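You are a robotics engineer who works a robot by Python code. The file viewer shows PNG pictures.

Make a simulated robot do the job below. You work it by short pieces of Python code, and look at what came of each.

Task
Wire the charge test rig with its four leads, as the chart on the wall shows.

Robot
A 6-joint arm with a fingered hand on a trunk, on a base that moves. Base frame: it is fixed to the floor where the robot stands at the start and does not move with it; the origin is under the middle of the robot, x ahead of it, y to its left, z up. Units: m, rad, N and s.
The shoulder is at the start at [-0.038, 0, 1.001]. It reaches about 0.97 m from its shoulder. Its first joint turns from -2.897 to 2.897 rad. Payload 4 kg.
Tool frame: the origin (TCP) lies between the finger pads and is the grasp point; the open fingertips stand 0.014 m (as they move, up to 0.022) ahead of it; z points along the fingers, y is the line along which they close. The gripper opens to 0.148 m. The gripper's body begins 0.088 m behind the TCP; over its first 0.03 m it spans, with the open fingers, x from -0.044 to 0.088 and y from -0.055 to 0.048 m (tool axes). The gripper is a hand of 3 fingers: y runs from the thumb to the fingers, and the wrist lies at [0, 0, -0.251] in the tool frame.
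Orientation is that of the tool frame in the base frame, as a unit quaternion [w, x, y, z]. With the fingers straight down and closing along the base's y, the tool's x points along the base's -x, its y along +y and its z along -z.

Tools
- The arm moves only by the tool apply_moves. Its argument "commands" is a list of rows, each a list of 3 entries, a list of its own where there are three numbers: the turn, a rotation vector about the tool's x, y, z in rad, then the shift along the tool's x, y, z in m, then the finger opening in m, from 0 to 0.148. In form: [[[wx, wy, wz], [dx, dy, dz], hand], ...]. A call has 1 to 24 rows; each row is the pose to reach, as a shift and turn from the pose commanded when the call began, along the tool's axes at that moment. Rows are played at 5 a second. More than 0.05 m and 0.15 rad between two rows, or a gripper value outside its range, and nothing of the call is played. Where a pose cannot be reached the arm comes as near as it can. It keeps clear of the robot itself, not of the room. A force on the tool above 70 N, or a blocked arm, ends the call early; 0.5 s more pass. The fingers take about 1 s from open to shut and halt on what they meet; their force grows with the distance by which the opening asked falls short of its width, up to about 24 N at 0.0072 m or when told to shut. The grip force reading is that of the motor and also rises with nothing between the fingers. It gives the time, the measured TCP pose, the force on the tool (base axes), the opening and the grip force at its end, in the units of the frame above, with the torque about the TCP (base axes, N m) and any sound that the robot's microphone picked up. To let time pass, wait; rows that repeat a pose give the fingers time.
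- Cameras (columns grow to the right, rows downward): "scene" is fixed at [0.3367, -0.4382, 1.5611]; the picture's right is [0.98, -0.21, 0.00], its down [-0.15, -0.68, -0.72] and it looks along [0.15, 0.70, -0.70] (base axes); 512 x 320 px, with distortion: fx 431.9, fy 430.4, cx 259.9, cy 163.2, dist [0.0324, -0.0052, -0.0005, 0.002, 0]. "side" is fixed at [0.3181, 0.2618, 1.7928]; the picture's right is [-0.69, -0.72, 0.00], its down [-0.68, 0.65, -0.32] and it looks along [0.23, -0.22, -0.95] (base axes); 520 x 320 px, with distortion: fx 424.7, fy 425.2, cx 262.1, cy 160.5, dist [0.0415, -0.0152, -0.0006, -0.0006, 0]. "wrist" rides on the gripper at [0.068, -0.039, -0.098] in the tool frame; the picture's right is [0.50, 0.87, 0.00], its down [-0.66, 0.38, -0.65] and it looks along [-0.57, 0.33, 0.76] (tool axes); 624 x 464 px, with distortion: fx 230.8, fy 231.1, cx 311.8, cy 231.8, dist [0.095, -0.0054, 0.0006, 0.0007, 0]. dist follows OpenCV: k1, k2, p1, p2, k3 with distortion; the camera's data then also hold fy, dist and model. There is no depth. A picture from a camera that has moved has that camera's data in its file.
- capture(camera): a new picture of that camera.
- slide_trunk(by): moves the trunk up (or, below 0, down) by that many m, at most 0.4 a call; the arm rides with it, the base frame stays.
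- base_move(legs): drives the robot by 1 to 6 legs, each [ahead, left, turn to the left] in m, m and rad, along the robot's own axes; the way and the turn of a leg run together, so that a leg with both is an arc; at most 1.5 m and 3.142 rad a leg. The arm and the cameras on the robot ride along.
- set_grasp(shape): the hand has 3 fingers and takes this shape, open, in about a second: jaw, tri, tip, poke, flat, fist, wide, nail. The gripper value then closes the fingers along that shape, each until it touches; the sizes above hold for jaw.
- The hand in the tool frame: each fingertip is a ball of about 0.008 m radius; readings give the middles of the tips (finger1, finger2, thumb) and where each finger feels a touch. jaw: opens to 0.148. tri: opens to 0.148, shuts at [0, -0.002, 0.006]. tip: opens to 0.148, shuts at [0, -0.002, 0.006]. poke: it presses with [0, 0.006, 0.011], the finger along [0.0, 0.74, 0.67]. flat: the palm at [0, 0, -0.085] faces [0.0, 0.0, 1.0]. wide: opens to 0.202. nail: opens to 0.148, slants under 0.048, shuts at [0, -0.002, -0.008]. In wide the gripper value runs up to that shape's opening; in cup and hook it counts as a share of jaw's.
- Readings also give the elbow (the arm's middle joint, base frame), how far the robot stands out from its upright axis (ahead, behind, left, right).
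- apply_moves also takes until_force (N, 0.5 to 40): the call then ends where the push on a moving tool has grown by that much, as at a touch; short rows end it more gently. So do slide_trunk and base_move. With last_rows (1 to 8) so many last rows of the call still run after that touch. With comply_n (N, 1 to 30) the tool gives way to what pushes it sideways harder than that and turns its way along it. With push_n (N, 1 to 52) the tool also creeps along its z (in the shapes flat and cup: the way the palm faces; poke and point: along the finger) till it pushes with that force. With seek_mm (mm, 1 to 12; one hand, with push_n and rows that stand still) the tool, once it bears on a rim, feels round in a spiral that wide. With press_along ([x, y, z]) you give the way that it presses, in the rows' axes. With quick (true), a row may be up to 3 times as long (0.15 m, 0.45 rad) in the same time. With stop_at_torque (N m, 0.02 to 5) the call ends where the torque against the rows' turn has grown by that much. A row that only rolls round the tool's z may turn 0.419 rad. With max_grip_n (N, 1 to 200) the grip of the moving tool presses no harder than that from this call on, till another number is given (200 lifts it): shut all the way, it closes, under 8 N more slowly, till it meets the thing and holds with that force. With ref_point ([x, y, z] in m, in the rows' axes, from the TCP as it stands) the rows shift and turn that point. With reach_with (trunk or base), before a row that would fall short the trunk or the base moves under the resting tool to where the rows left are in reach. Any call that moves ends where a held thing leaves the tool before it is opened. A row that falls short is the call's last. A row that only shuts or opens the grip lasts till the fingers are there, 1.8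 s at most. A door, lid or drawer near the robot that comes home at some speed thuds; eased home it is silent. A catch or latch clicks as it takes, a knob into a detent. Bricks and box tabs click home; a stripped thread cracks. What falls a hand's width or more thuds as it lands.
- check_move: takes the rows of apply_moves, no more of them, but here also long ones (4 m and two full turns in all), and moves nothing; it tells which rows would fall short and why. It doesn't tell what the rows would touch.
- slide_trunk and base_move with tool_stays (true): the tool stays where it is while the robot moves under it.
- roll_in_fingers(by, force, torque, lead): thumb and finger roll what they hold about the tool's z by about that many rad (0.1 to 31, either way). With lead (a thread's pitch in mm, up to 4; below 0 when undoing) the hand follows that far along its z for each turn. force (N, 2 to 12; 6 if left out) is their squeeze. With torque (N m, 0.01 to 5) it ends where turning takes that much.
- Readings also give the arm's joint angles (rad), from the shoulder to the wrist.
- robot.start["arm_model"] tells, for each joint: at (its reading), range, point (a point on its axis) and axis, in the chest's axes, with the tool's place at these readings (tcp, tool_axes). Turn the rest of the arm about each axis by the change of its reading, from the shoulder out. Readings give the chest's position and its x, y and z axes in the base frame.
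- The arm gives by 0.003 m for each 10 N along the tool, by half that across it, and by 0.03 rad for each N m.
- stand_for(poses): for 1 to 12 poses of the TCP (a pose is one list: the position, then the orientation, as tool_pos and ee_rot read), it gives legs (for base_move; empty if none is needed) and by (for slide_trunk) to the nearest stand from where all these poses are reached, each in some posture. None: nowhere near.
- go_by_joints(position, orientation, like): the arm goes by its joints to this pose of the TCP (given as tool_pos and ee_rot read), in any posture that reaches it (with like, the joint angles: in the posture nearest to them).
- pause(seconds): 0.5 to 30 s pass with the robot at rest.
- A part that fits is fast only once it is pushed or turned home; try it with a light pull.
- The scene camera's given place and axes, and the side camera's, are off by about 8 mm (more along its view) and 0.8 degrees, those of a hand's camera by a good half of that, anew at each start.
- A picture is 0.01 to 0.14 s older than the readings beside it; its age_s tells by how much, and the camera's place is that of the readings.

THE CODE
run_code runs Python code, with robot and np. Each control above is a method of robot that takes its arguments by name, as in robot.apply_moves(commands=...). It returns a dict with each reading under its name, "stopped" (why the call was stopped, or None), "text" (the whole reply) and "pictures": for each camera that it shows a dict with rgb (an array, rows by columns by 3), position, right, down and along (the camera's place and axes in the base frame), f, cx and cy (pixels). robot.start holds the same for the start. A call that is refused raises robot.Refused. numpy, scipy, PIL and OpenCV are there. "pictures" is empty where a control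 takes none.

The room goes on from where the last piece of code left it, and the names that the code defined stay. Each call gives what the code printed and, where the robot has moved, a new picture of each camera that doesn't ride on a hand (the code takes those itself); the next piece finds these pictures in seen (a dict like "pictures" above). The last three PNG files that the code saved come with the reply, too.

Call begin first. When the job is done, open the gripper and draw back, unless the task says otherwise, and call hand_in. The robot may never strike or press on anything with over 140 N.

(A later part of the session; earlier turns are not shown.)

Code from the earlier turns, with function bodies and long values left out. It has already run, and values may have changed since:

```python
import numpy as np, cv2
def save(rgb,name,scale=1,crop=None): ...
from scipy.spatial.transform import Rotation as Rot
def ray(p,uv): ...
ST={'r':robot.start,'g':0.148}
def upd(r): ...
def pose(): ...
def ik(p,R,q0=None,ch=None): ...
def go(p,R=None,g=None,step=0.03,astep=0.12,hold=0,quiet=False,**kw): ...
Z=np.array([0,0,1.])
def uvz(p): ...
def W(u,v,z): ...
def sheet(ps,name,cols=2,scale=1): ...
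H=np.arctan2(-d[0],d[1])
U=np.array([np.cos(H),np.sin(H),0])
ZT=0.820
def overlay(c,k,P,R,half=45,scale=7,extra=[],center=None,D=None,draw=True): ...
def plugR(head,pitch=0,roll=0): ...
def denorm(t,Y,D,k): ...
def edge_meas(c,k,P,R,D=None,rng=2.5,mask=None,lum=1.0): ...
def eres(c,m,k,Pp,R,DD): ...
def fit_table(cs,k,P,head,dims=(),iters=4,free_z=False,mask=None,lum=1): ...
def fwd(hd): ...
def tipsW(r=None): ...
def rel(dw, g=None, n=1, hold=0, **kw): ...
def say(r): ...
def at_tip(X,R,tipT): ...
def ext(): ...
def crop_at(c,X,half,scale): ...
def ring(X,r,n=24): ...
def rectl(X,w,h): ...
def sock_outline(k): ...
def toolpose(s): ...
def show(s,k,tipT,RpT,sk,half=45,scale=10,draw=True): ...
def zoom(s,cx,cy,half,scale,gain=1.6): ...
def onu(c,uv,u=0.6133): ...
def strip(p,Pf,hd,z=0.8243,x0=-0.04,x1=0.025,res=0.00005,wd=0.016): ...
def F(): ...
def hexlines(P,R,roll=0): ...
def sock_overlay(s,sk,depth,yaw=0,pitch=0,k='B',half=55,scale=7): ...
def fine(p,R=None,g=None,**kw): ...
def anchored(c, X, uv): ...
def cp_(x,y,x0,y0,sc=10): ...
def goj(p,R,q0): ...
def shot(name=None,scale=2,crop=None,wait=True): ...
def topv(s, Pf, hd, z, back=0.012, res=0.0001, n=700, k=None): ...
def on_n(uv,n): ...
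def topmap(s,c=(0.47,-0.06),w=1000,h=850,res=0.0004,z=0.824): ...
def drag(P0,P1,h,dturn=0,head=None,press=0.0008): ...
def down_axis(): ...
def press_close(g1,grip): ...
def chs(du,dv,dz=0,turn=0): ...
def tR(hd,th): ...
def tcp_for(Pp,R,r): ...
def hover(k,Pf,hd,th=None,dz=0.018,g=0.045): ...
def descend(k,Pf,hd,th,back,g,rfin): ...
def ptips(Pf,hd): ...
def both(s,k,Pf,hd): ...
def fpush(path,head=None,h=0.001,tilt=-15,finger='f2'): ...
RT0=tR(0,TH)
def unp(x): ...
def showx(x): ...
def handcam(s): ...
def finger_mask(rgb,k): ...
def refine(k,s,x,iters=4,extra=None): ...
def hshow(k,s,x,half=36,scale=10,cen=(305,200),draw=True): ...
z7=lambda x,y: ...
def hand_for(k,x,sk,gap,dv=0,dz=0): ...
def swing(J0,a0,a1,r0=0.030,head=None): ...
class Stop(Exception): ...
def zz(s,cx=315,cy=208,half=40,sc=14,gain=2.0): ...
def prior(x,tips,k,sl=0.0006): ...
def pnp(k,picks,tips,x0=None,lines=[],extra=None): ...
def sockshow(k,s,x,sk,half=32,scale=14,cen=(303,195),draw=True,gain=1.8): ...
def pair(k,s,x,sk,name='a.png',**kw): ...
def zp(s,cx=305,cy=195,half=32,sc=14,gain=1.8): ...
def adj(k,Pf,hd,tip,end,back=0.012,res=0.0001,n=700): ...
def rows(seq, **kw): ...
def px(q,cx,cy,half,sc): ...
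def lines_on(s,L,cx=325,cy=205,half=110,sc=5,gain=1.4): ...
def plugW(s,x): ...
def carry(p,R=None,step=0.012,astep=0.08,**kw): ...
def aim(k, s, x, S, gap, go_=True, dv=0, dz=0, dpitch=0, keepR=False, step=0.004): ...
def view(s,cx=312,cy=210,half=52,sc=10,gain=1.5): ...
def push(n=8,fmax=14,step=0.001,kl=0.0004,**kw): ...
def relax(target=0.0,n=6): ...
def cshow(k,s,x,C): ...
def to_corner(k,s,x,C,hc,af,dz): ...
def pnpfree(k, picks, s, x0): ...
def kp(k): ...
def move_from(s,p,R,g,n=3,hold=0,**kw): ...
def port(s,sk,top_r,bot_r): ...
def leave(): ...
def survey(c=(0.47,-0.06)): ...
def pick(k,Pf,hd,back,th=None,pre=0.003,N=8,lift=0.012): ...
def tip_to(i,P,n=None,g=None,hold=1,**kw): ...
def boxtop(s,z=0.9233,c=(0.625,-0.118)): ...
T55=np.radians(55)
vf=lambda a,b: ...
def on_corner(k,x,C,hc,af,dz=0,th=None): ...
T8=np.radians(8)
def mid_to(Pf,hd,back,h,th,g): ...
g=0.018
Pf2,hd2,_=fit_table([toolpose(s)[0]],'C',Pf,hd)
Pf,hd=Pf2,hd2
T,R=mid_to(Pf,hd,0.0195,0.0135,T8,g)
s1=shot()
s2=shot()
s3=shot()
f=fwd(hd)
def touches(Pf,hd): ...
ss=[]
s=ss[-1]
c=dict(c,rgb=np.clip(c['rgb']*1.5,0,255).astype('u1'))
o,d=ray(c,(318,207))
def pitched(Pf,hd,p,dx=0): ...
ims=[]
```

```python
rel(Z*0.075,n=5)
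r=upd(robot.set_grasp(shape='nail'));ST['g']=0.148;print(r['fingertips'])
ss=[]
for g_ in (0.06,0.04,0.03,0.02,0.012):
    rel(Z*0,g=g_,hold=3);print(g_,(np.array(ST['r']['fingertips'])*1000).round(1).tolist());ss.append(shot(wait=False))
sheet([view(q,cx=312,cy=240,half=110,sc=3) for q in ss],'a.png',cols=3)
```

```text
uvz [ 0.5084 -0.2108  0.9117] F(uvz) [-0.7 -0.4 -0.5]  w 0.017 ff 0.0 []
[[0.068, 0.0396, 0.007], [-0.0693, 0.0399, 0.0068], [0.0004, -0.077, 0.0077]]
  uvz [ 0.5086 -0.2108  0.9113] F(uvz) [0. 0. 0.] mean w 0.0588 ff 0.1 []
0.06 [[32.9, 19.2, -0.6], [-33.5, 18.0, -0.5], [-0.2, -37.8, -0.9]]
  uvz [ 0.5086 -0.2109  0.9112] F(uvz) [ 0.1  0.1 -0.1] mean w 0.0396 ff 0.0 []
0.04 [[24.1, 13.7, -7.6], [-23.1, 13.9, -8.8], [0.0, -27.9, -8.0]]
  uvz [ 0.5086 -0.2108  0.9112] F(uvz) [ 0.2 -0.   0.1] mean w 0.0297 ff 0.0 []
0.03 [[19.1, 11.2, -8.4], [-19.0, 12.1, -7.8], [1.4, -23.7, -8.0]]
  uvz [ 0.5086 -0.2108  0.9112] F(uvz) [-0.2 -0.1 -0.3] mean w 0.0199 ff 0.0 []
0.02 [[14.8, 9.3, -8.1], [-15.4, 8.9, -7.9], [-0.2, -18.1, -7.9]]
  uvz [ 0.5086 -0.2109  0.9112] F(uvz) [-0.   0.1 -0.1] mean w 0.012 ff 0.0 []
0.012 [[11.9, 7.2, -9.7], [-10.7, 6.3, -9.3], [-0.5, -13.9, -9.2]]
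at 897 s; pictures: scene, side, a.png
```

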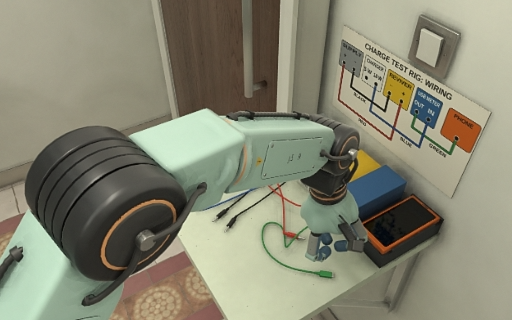

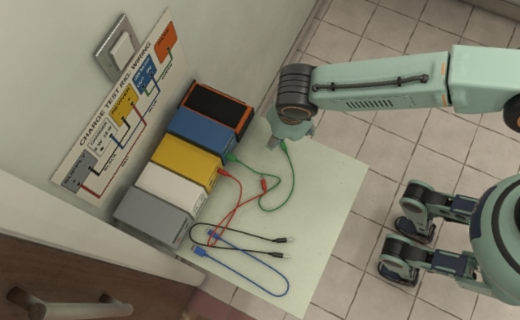

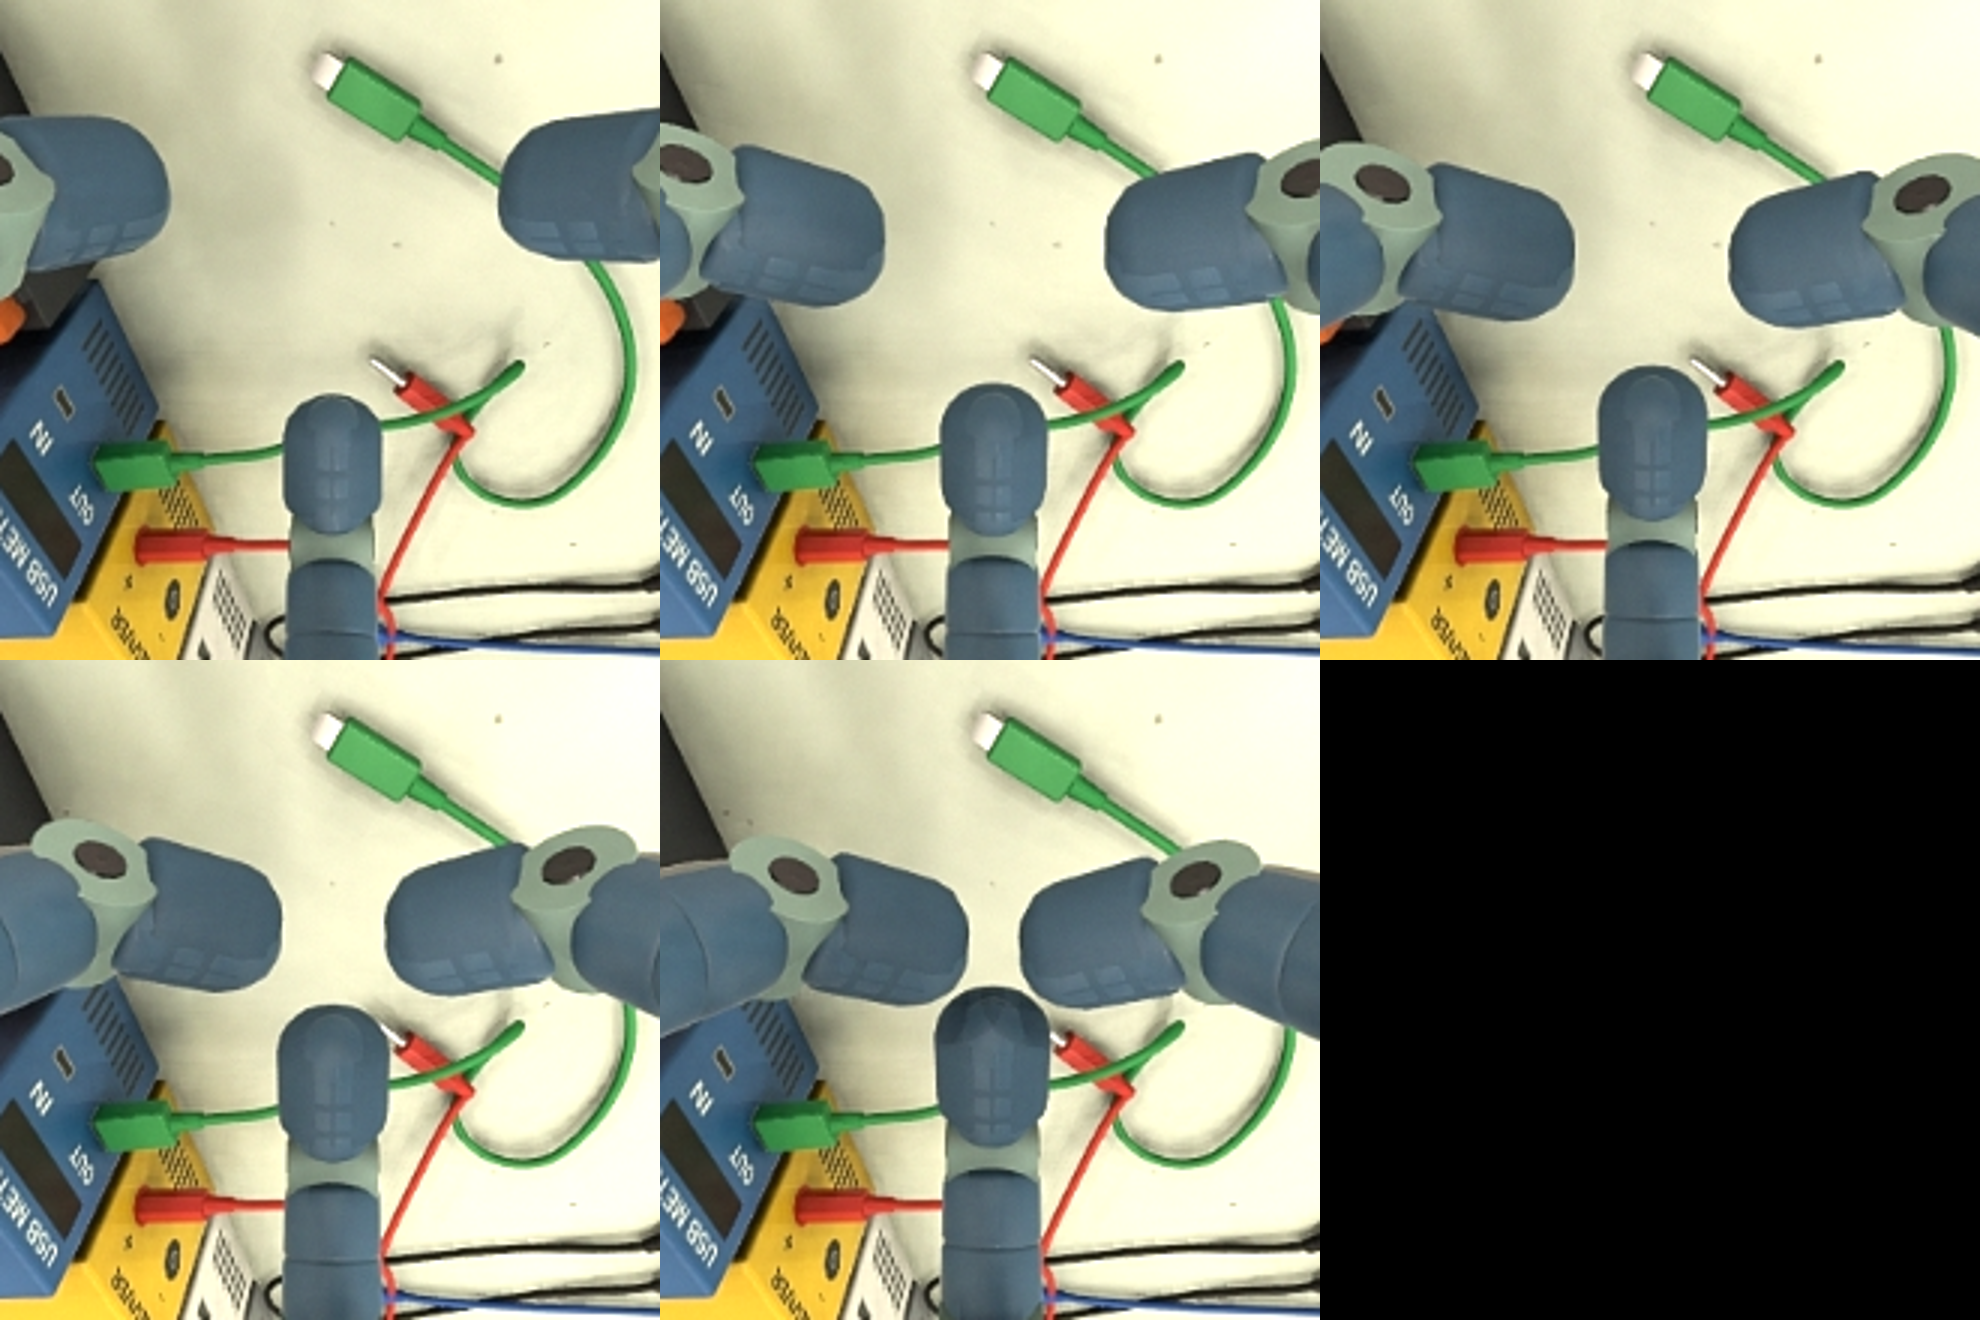

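```python
r=upd(robot.set_grasp(shape='tip'));ST['g']=0.148
rel(Z*0,g=0.045,hold=2)
Pf=Pf-fwd(hd)*0.0008
s=hover('C',Pf,hd,T55)
Pf,hd,_=fit_table([toolpose(s)[0]],'C',Pf,hd)
sheet(both(s,'C',Pf,hd),'a.png');save(s['rgb'],'b.png',2)
```

```text
uvz [ 0.5086 -0.2109  0.9113] F(uvz) [-0.1  0.1 -0.2] mean w 0.0437 ff 0.0 []
[-0.534, 0.557, 0.0, 1.848, -1.496, 0.991, -0.705]
C uvz [ 0.518  -0.2188  0.8233] head-H -41.5 {} n 40 med 0.13
at 904 s; pictures: scene, side, a.png, b.png
```

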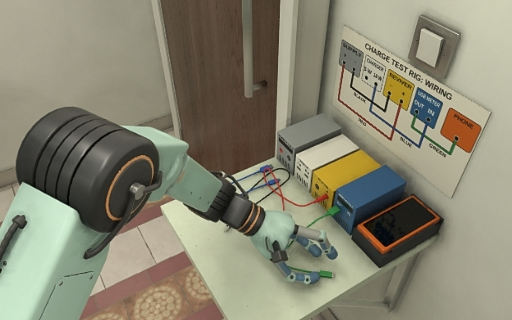

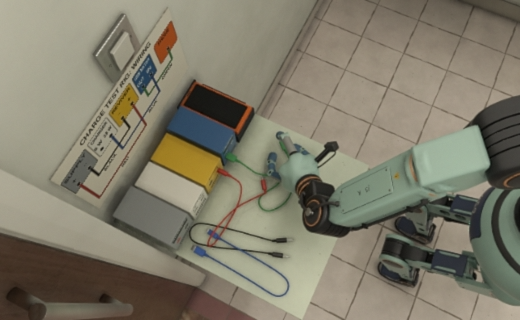

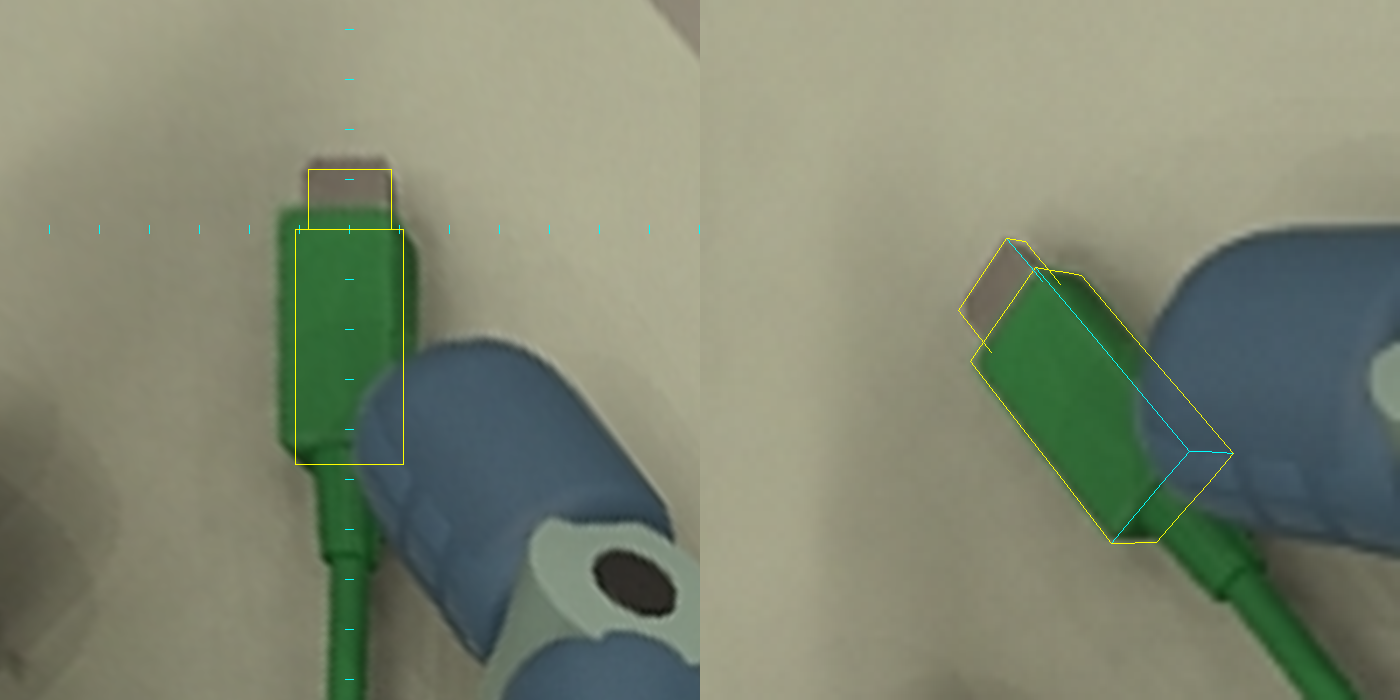

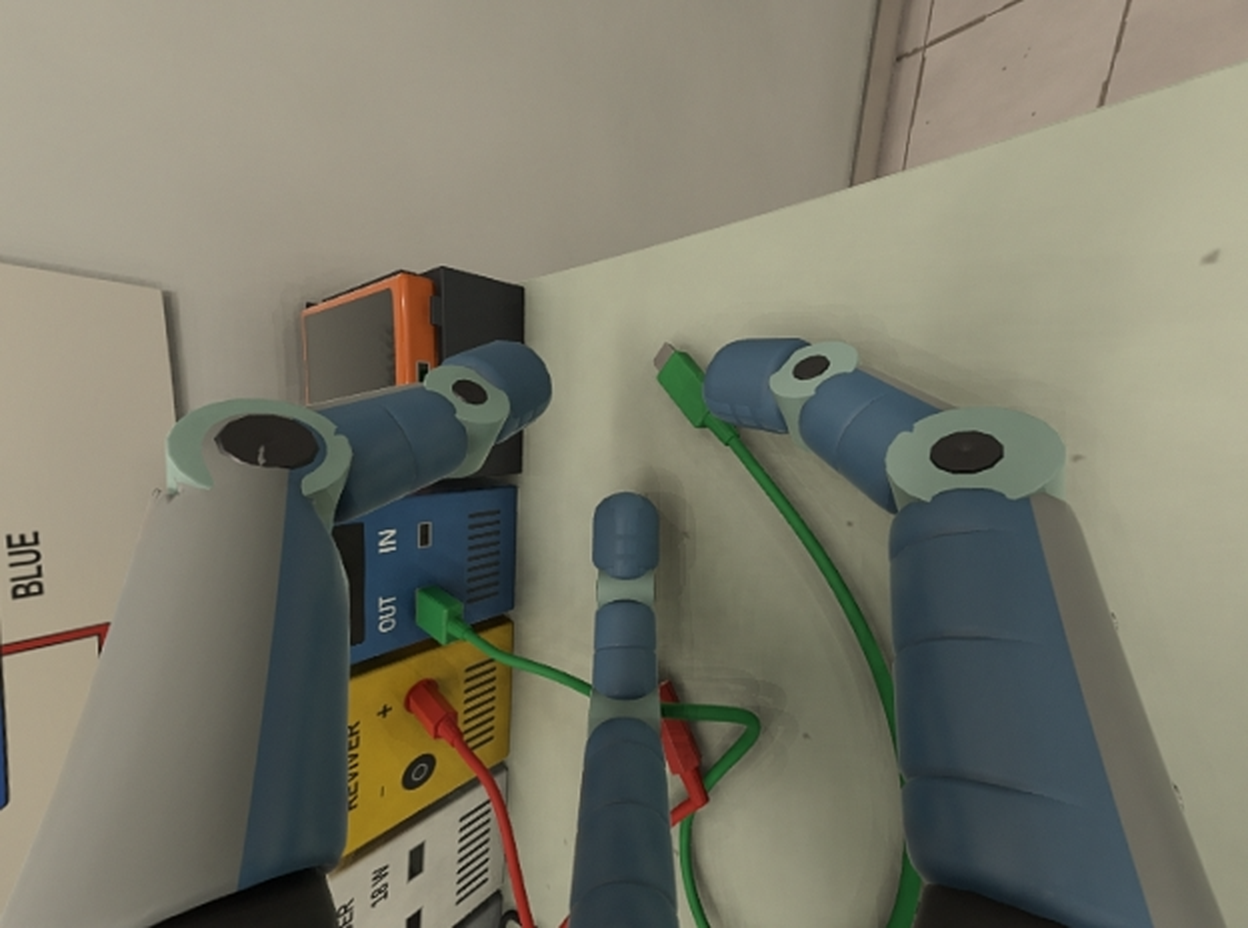

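```python
s0=descend('C',Pf,hd,T55,0.018,0.018,0.012);touches(Pf,hd)
rows([(-Z*0.002,0.018),(-Z*0.003,0.014),(-Z*0.003,0.006),(-Z*0.003,0.006)],max_grip_n=6);ptips(Pf,hd);touches(Pf,hd)
s1=shot(wait=False)
rows([(Z*0.015*i/4,0.006) for i in range(1,5)]);ptips(Pf,hd);touches(Pf,hd)
s=shot();say(ST['r'])
sheet([view(q,sc=6) for q in (s0,s1,s)],'a.png',cols=3)
```

```text
! ['touch: [[0.0165, 0.0157, 0.0106], [-0.0177, 0.0149, 0.0112], -]']
  uvz [ 0.502  -0.2046  0.8395] F(uvz) [-0.1  0.   1.6] mean w 0.0187 ff 0.1 ['touch: [[0.0171, 0.015, 0.011], [-0.0172, 0.0149, 0.0116], -]']
  tips in plug frame mm [[-21.0, -14.6, 9.6], [-20.0, 15.4, 9.4], [-6.8, 0.3, 29.9]]
  touches [[-21.0, -17.0, 0.8, 9.1], [-20.3, 17.3, 0.8, 8.9], '-']
  uvz [ 0.502  -0.206   0.8357] F(uvz) [0.  0.  0.6] mean w 0.0157 ff 6.1 ['touch: [[0.0069, 0.0056, 0.0054], [-0.0052, 0.0059, 0.0055], -]']
   tips [[11.6, 4.8, 3.9], [-11.3, 4.8, 3.3], [-0.1, -11.0, 2.9]]
  tips in plug frame mm [[-20.1, -12.6, 9.5], [-20.4, 10.3, 9.9], [-11.8, -1.0, 23.1]]
  touches [[-19.3, -7.9, 8.0, 5.0], [-19.3, 4.2, 7.8, 6.6], '-']
  uvz [ 0.5018 -0.2053  0.8508] F(uvz) [-0.9 -0.2  0.5]  w 0.0157 ff 5.8 ['touch: [[0.0067, 0.0071, 0.0064], [-0.0049, 0.0066, 0.0048], -]']
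   tips [[11.6, 4.8, 3.9], [-11.2, 3.9, 4.1], [-0.1, -11.0, 2.9]]
  tips in plug frame mm [[-20.8, -12.2, 24.6], [-20.0, 10.6, 25.3], [-12.5, -0.7, 38.2]]
  touches [[-20.0, -7.3, 21.3, 6.0], [-21.0, 4.3, 22.7, 6.9], '-']
  uvz [ 0.5018 -0.2053  0.8507] F(uvz) [-0.  -0.3  0.3] mean w 0.0157 ff 5.8 ['touch: [[0.007, 0.0068, 0.0063], [-0.0049, 0.0068, 0.0062], -]']
at 916 s; pictures: scene, side, a.png
```

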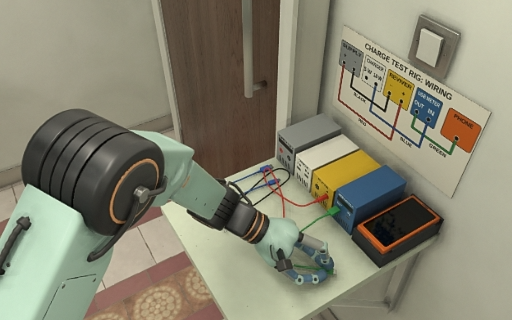

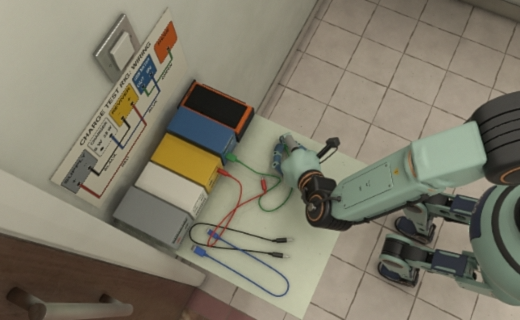

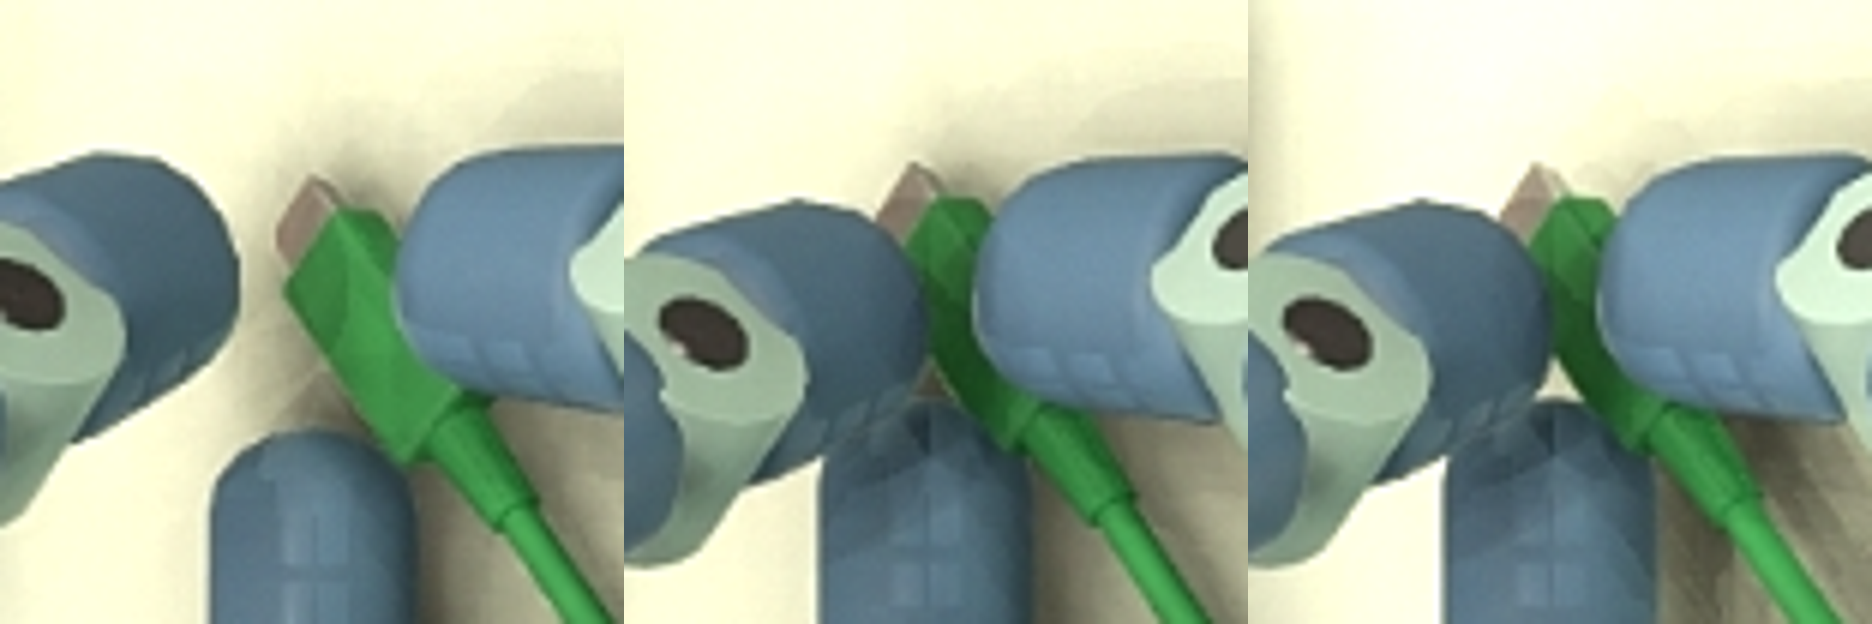

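```python
save(view(s,cx=318,cy=210,half=42,sc=14,gain=1.3),'a.png')
# pose the plug had on the table, carried with the hand
c,pt,Rt=toolpose(s1);P_=Rt.T@(Pf-pt);R_=Rt.T@plugR(hd)
def pack(P_,R_):
    e=Rot.from_matrix(RT0@R_).as_euler('ZYX');return np.r_[RT0@P_,e[0],-e[1],e[2]]
x0=pack(P_,R_);showx(x0)
save(hshow('C',s,x0,half=42,scale=14,cen=(318,210)),'b.png')
```

```text
plug in hand: front face fwd/left/up mm [ 17.9   1.7 -15.7] yaw,pitch,roll deg [  0.2 -10.1  -0.3]
at 916 s; pictures: a.png, b.png
```

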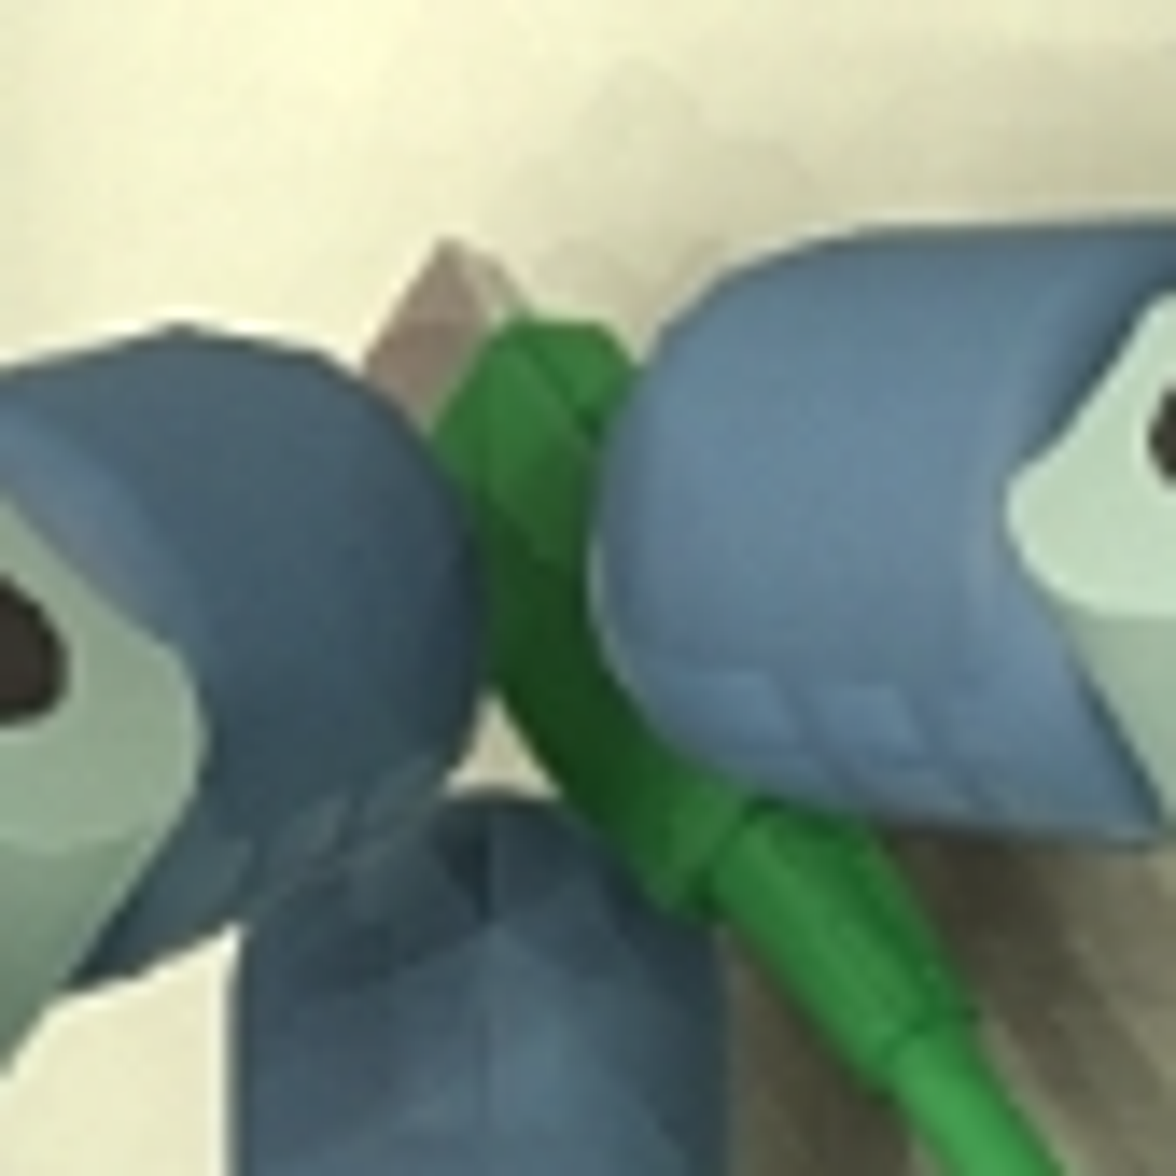

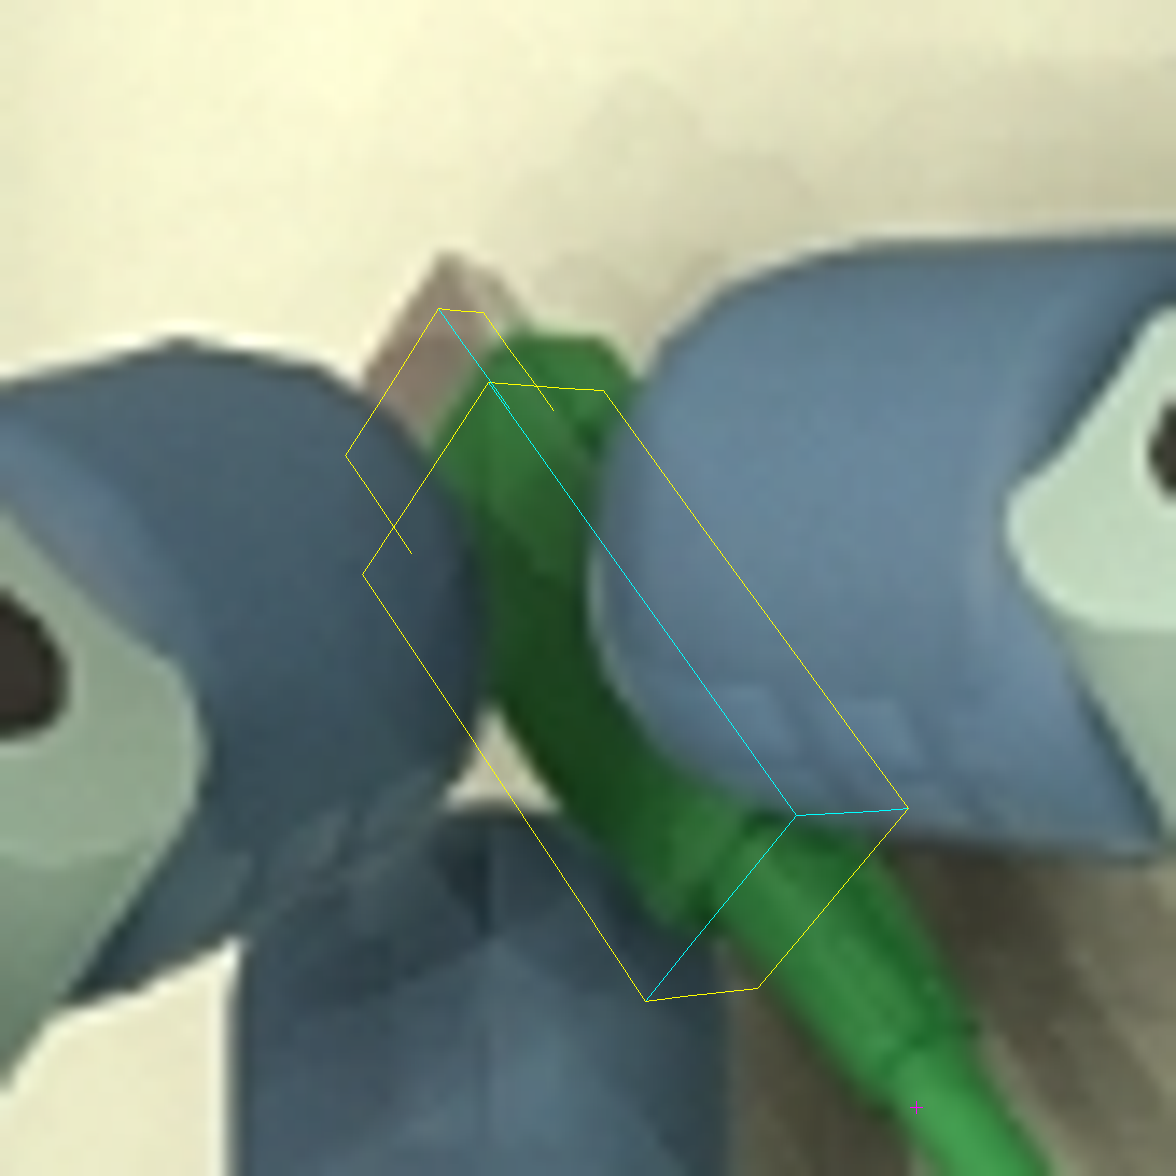

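```python
vf=lambda *q:px(q,318,210,42,14)
picks={'sr':vf(445,238),'srb':vf(484,250),'br':vf(508,320),'brb':vf(600,322),'rl':vf(655,900),'end':vf(925,1062)}
x=pnp('C',picks,s['tips'],x0,lines=[('bl','rl',vf(505,710)),('sr','sl',vf(368,360)),('br','bl',vf(435,432))])
s2=shot();say(ST['r'])
sheet([hshow('C',s,x,half=42,scale=9,cen=(318,210)),hshow('C',s2,x,half=42,scale=9,cen=(318,210))],'a.png')
Pw,Rw=plugW(s2,x);print('tips in plug frame',((tipsW()-Pw)@Rw*1000).round(1).tolist(),uvz(Pw))
```

```text
plug in hand: front face fwd/left/up mm [ 18.9  -0.4 -15.4] yaw,pitch,roll deg [-0.7 -9.8  2.1]
  res [ 0.5  0.2  1.  -0.4 -0.5  0.2  0.   1.5 -0.1  2.8 -0.3 -1.6  1.3 -0.3
 -1.5 -0.  -0.1 -0.4  0.1]
  sd [0.4 0.4 0.7 0.9 1.1 2.7]
  uvz [ 0.5017 -0.2054  0.8507] F(uvz) [-0.2 -0.1  0. ] mean w 0.0157 ff 6.2 ['touch: [[0.007, 0.0064, 0.0058], [-0.0059, 0.0071, 0.0056], -]']
tips in plug frame [[-20.8, -10.9, 6.1], [-20.3, 11.9, 5.8], [-12.6, 1.3, 19.1]] [ 0.5173 -0.2201  0.839 ]
at 918 s; pictures: scene, side, a.png
```

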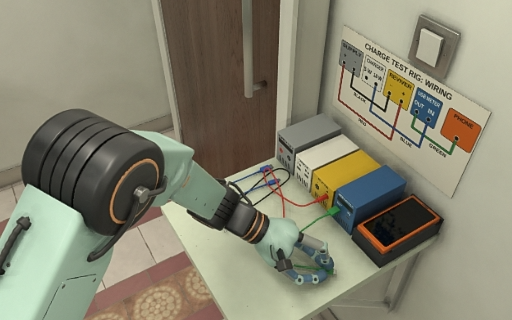

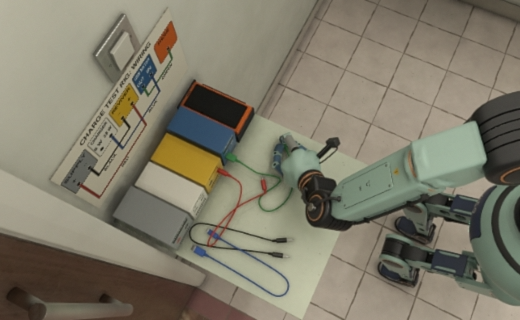

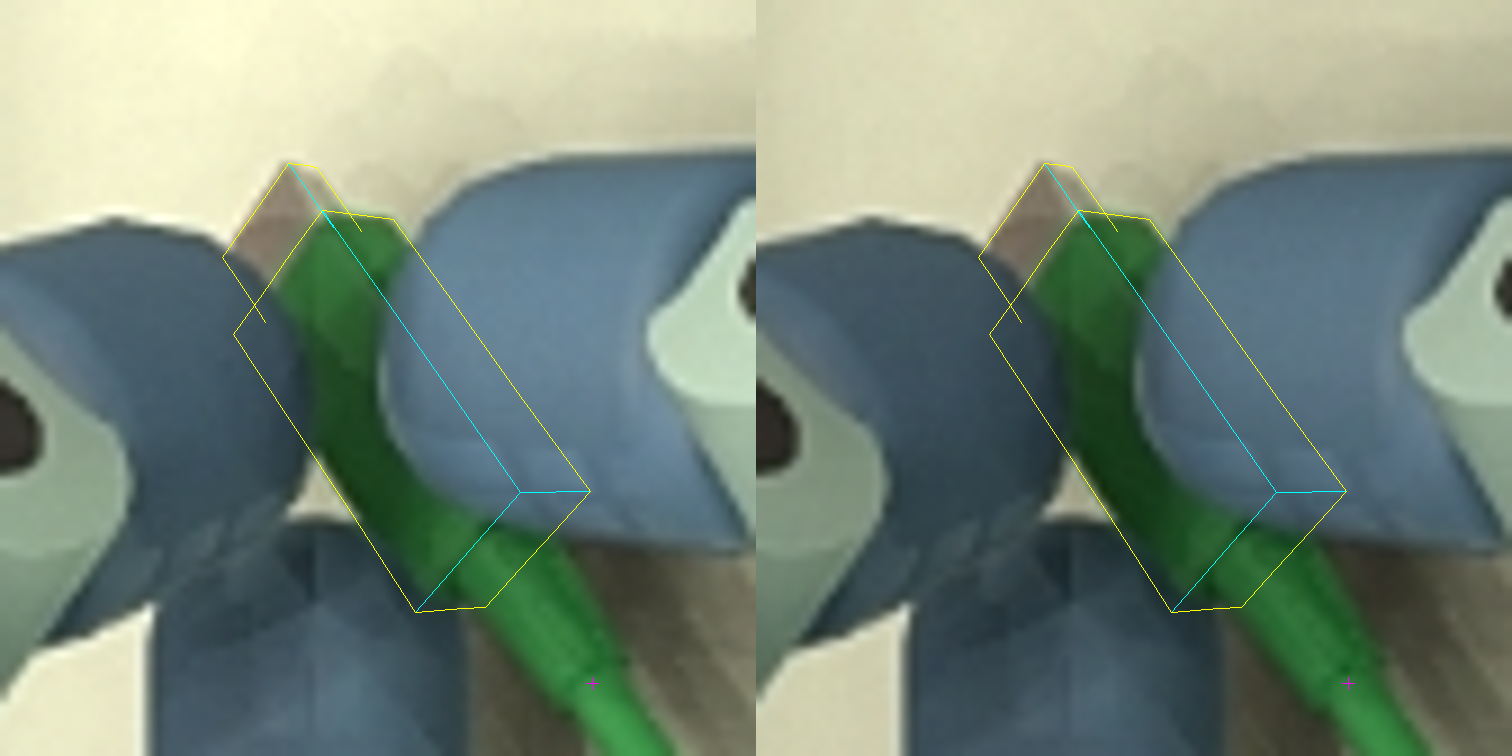

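```python
p,R=hand_for('C',x,'PH',0.010)
print(uvz(p),ik(p,R),np.degrees(np.arccos(-R[2,2])))
p0,R0=pose()
carry(p-U*0.045-Z*0.012,R,step=0.008,astep=0.06);say(ST['r'])
carry(p,R,step=0.006);say(ST['r'])
s=shot();say(ST['r'])
pair('C',s,x,'PH',half=36,scale=10,cen=(305,195),gain=1.4);save(s['rgb'],'b.png',2)
```

```text
[ 0.576  -0.2138  0.8769] (array([-0.2121,  0.4316,  0.    ,  1.9867, -2.6547,  0.4613, -0.3891]), 4.2169649468863865e-11) 54.76041624220831
  uvz [ 0.5323 -0.2134  0.8642] F(uvz) [0.6 0.2 0.2]  w 0.0053 ff 0.0 []
  uvz [ 0.5762 -0.2153  0.8759] F(uvz) [ 0.6 -1.   0.5]  w 0.0052 ff 0.1 []
  uvz [ 0.5759 -0.2152  0.8759] F(uvz) [ 0.3 -0.4  0. ] mean w 0.0052 ff 0.0 []
  tip rel socket mm [-10.1  -1.6  -0. ] yaw,-pitch,roll [0.1 0.3 0.2]
  tip rel socket mm [-10.1  -1.6  -0. ] yaw,-pitch,roll [0.1 0.3 0.2]
at 926 s; pictures: scene, side, a.png, b.png
```

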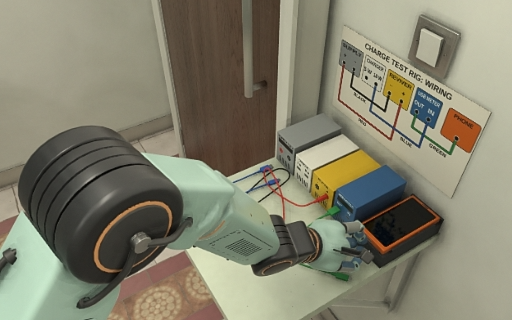

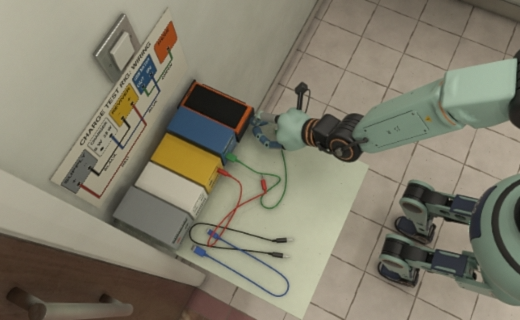

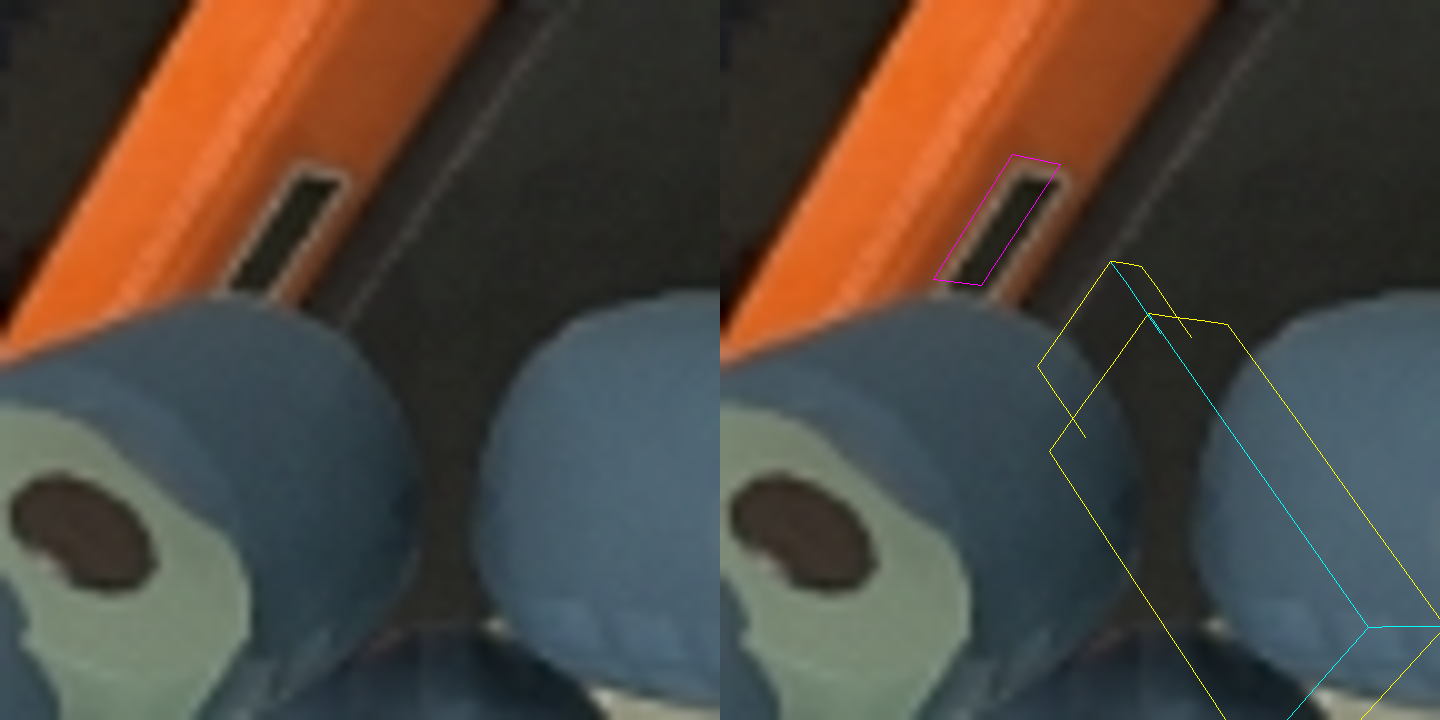

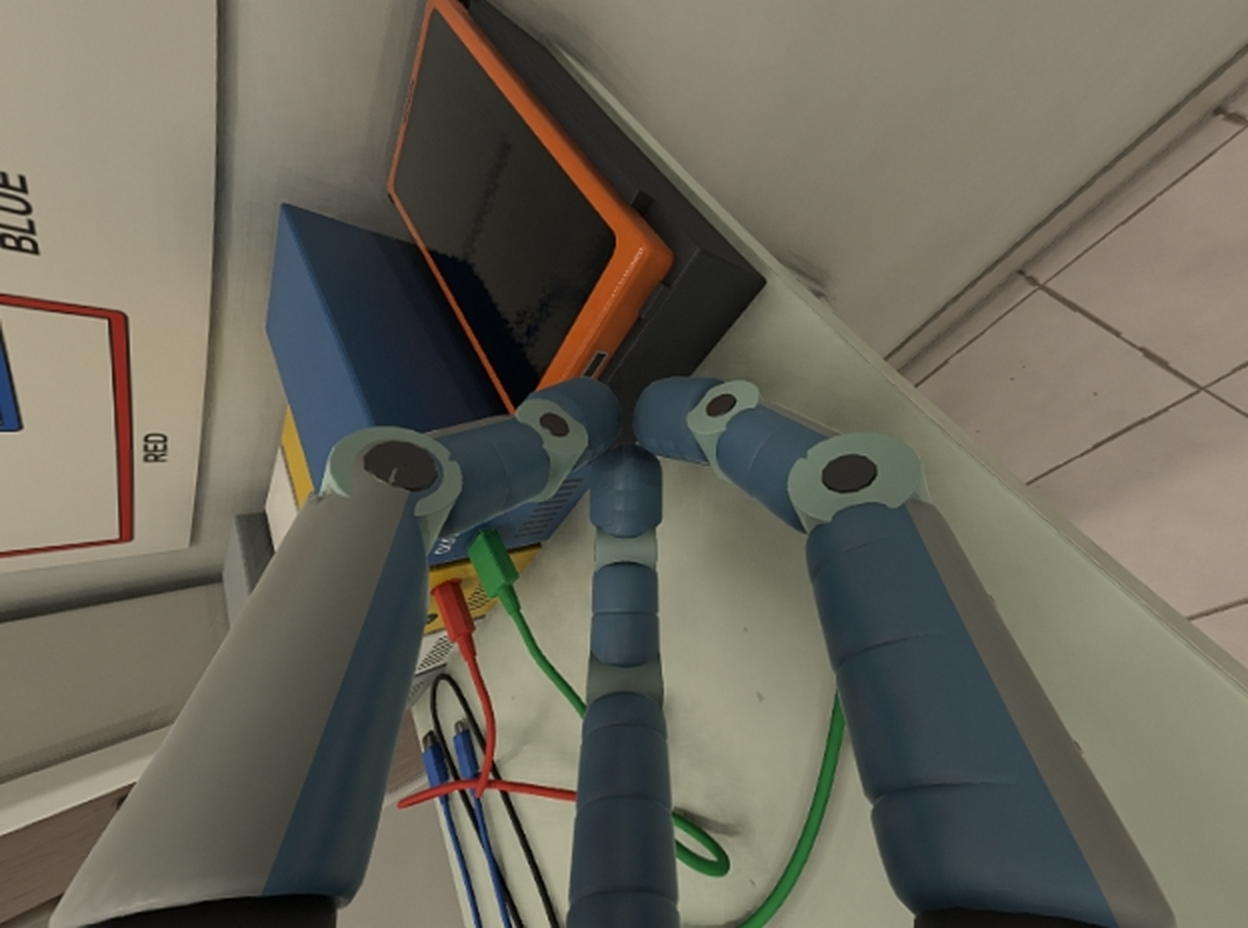

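```python
rel(Z*0.03-U*0.03,g=0.06,n=4)
go(W(0.52,-0.215,0.885),tR(H-np.radians(20),np.radians(15)),g=0.07,quiet=True)
s=shot();save(topmap(s,c=(0.52,-0.2),res=0.0002),'a.png');save(s['rgb'],'b.png',2)
```

```text
uvz [ 0.5465 -0.2143  0.907 ] F(uvz) [-0.4  0.4  1.1]  w 0.0593 ff 0.0 []
at 929 s; pictures: scene, side, a.png, b.png
```

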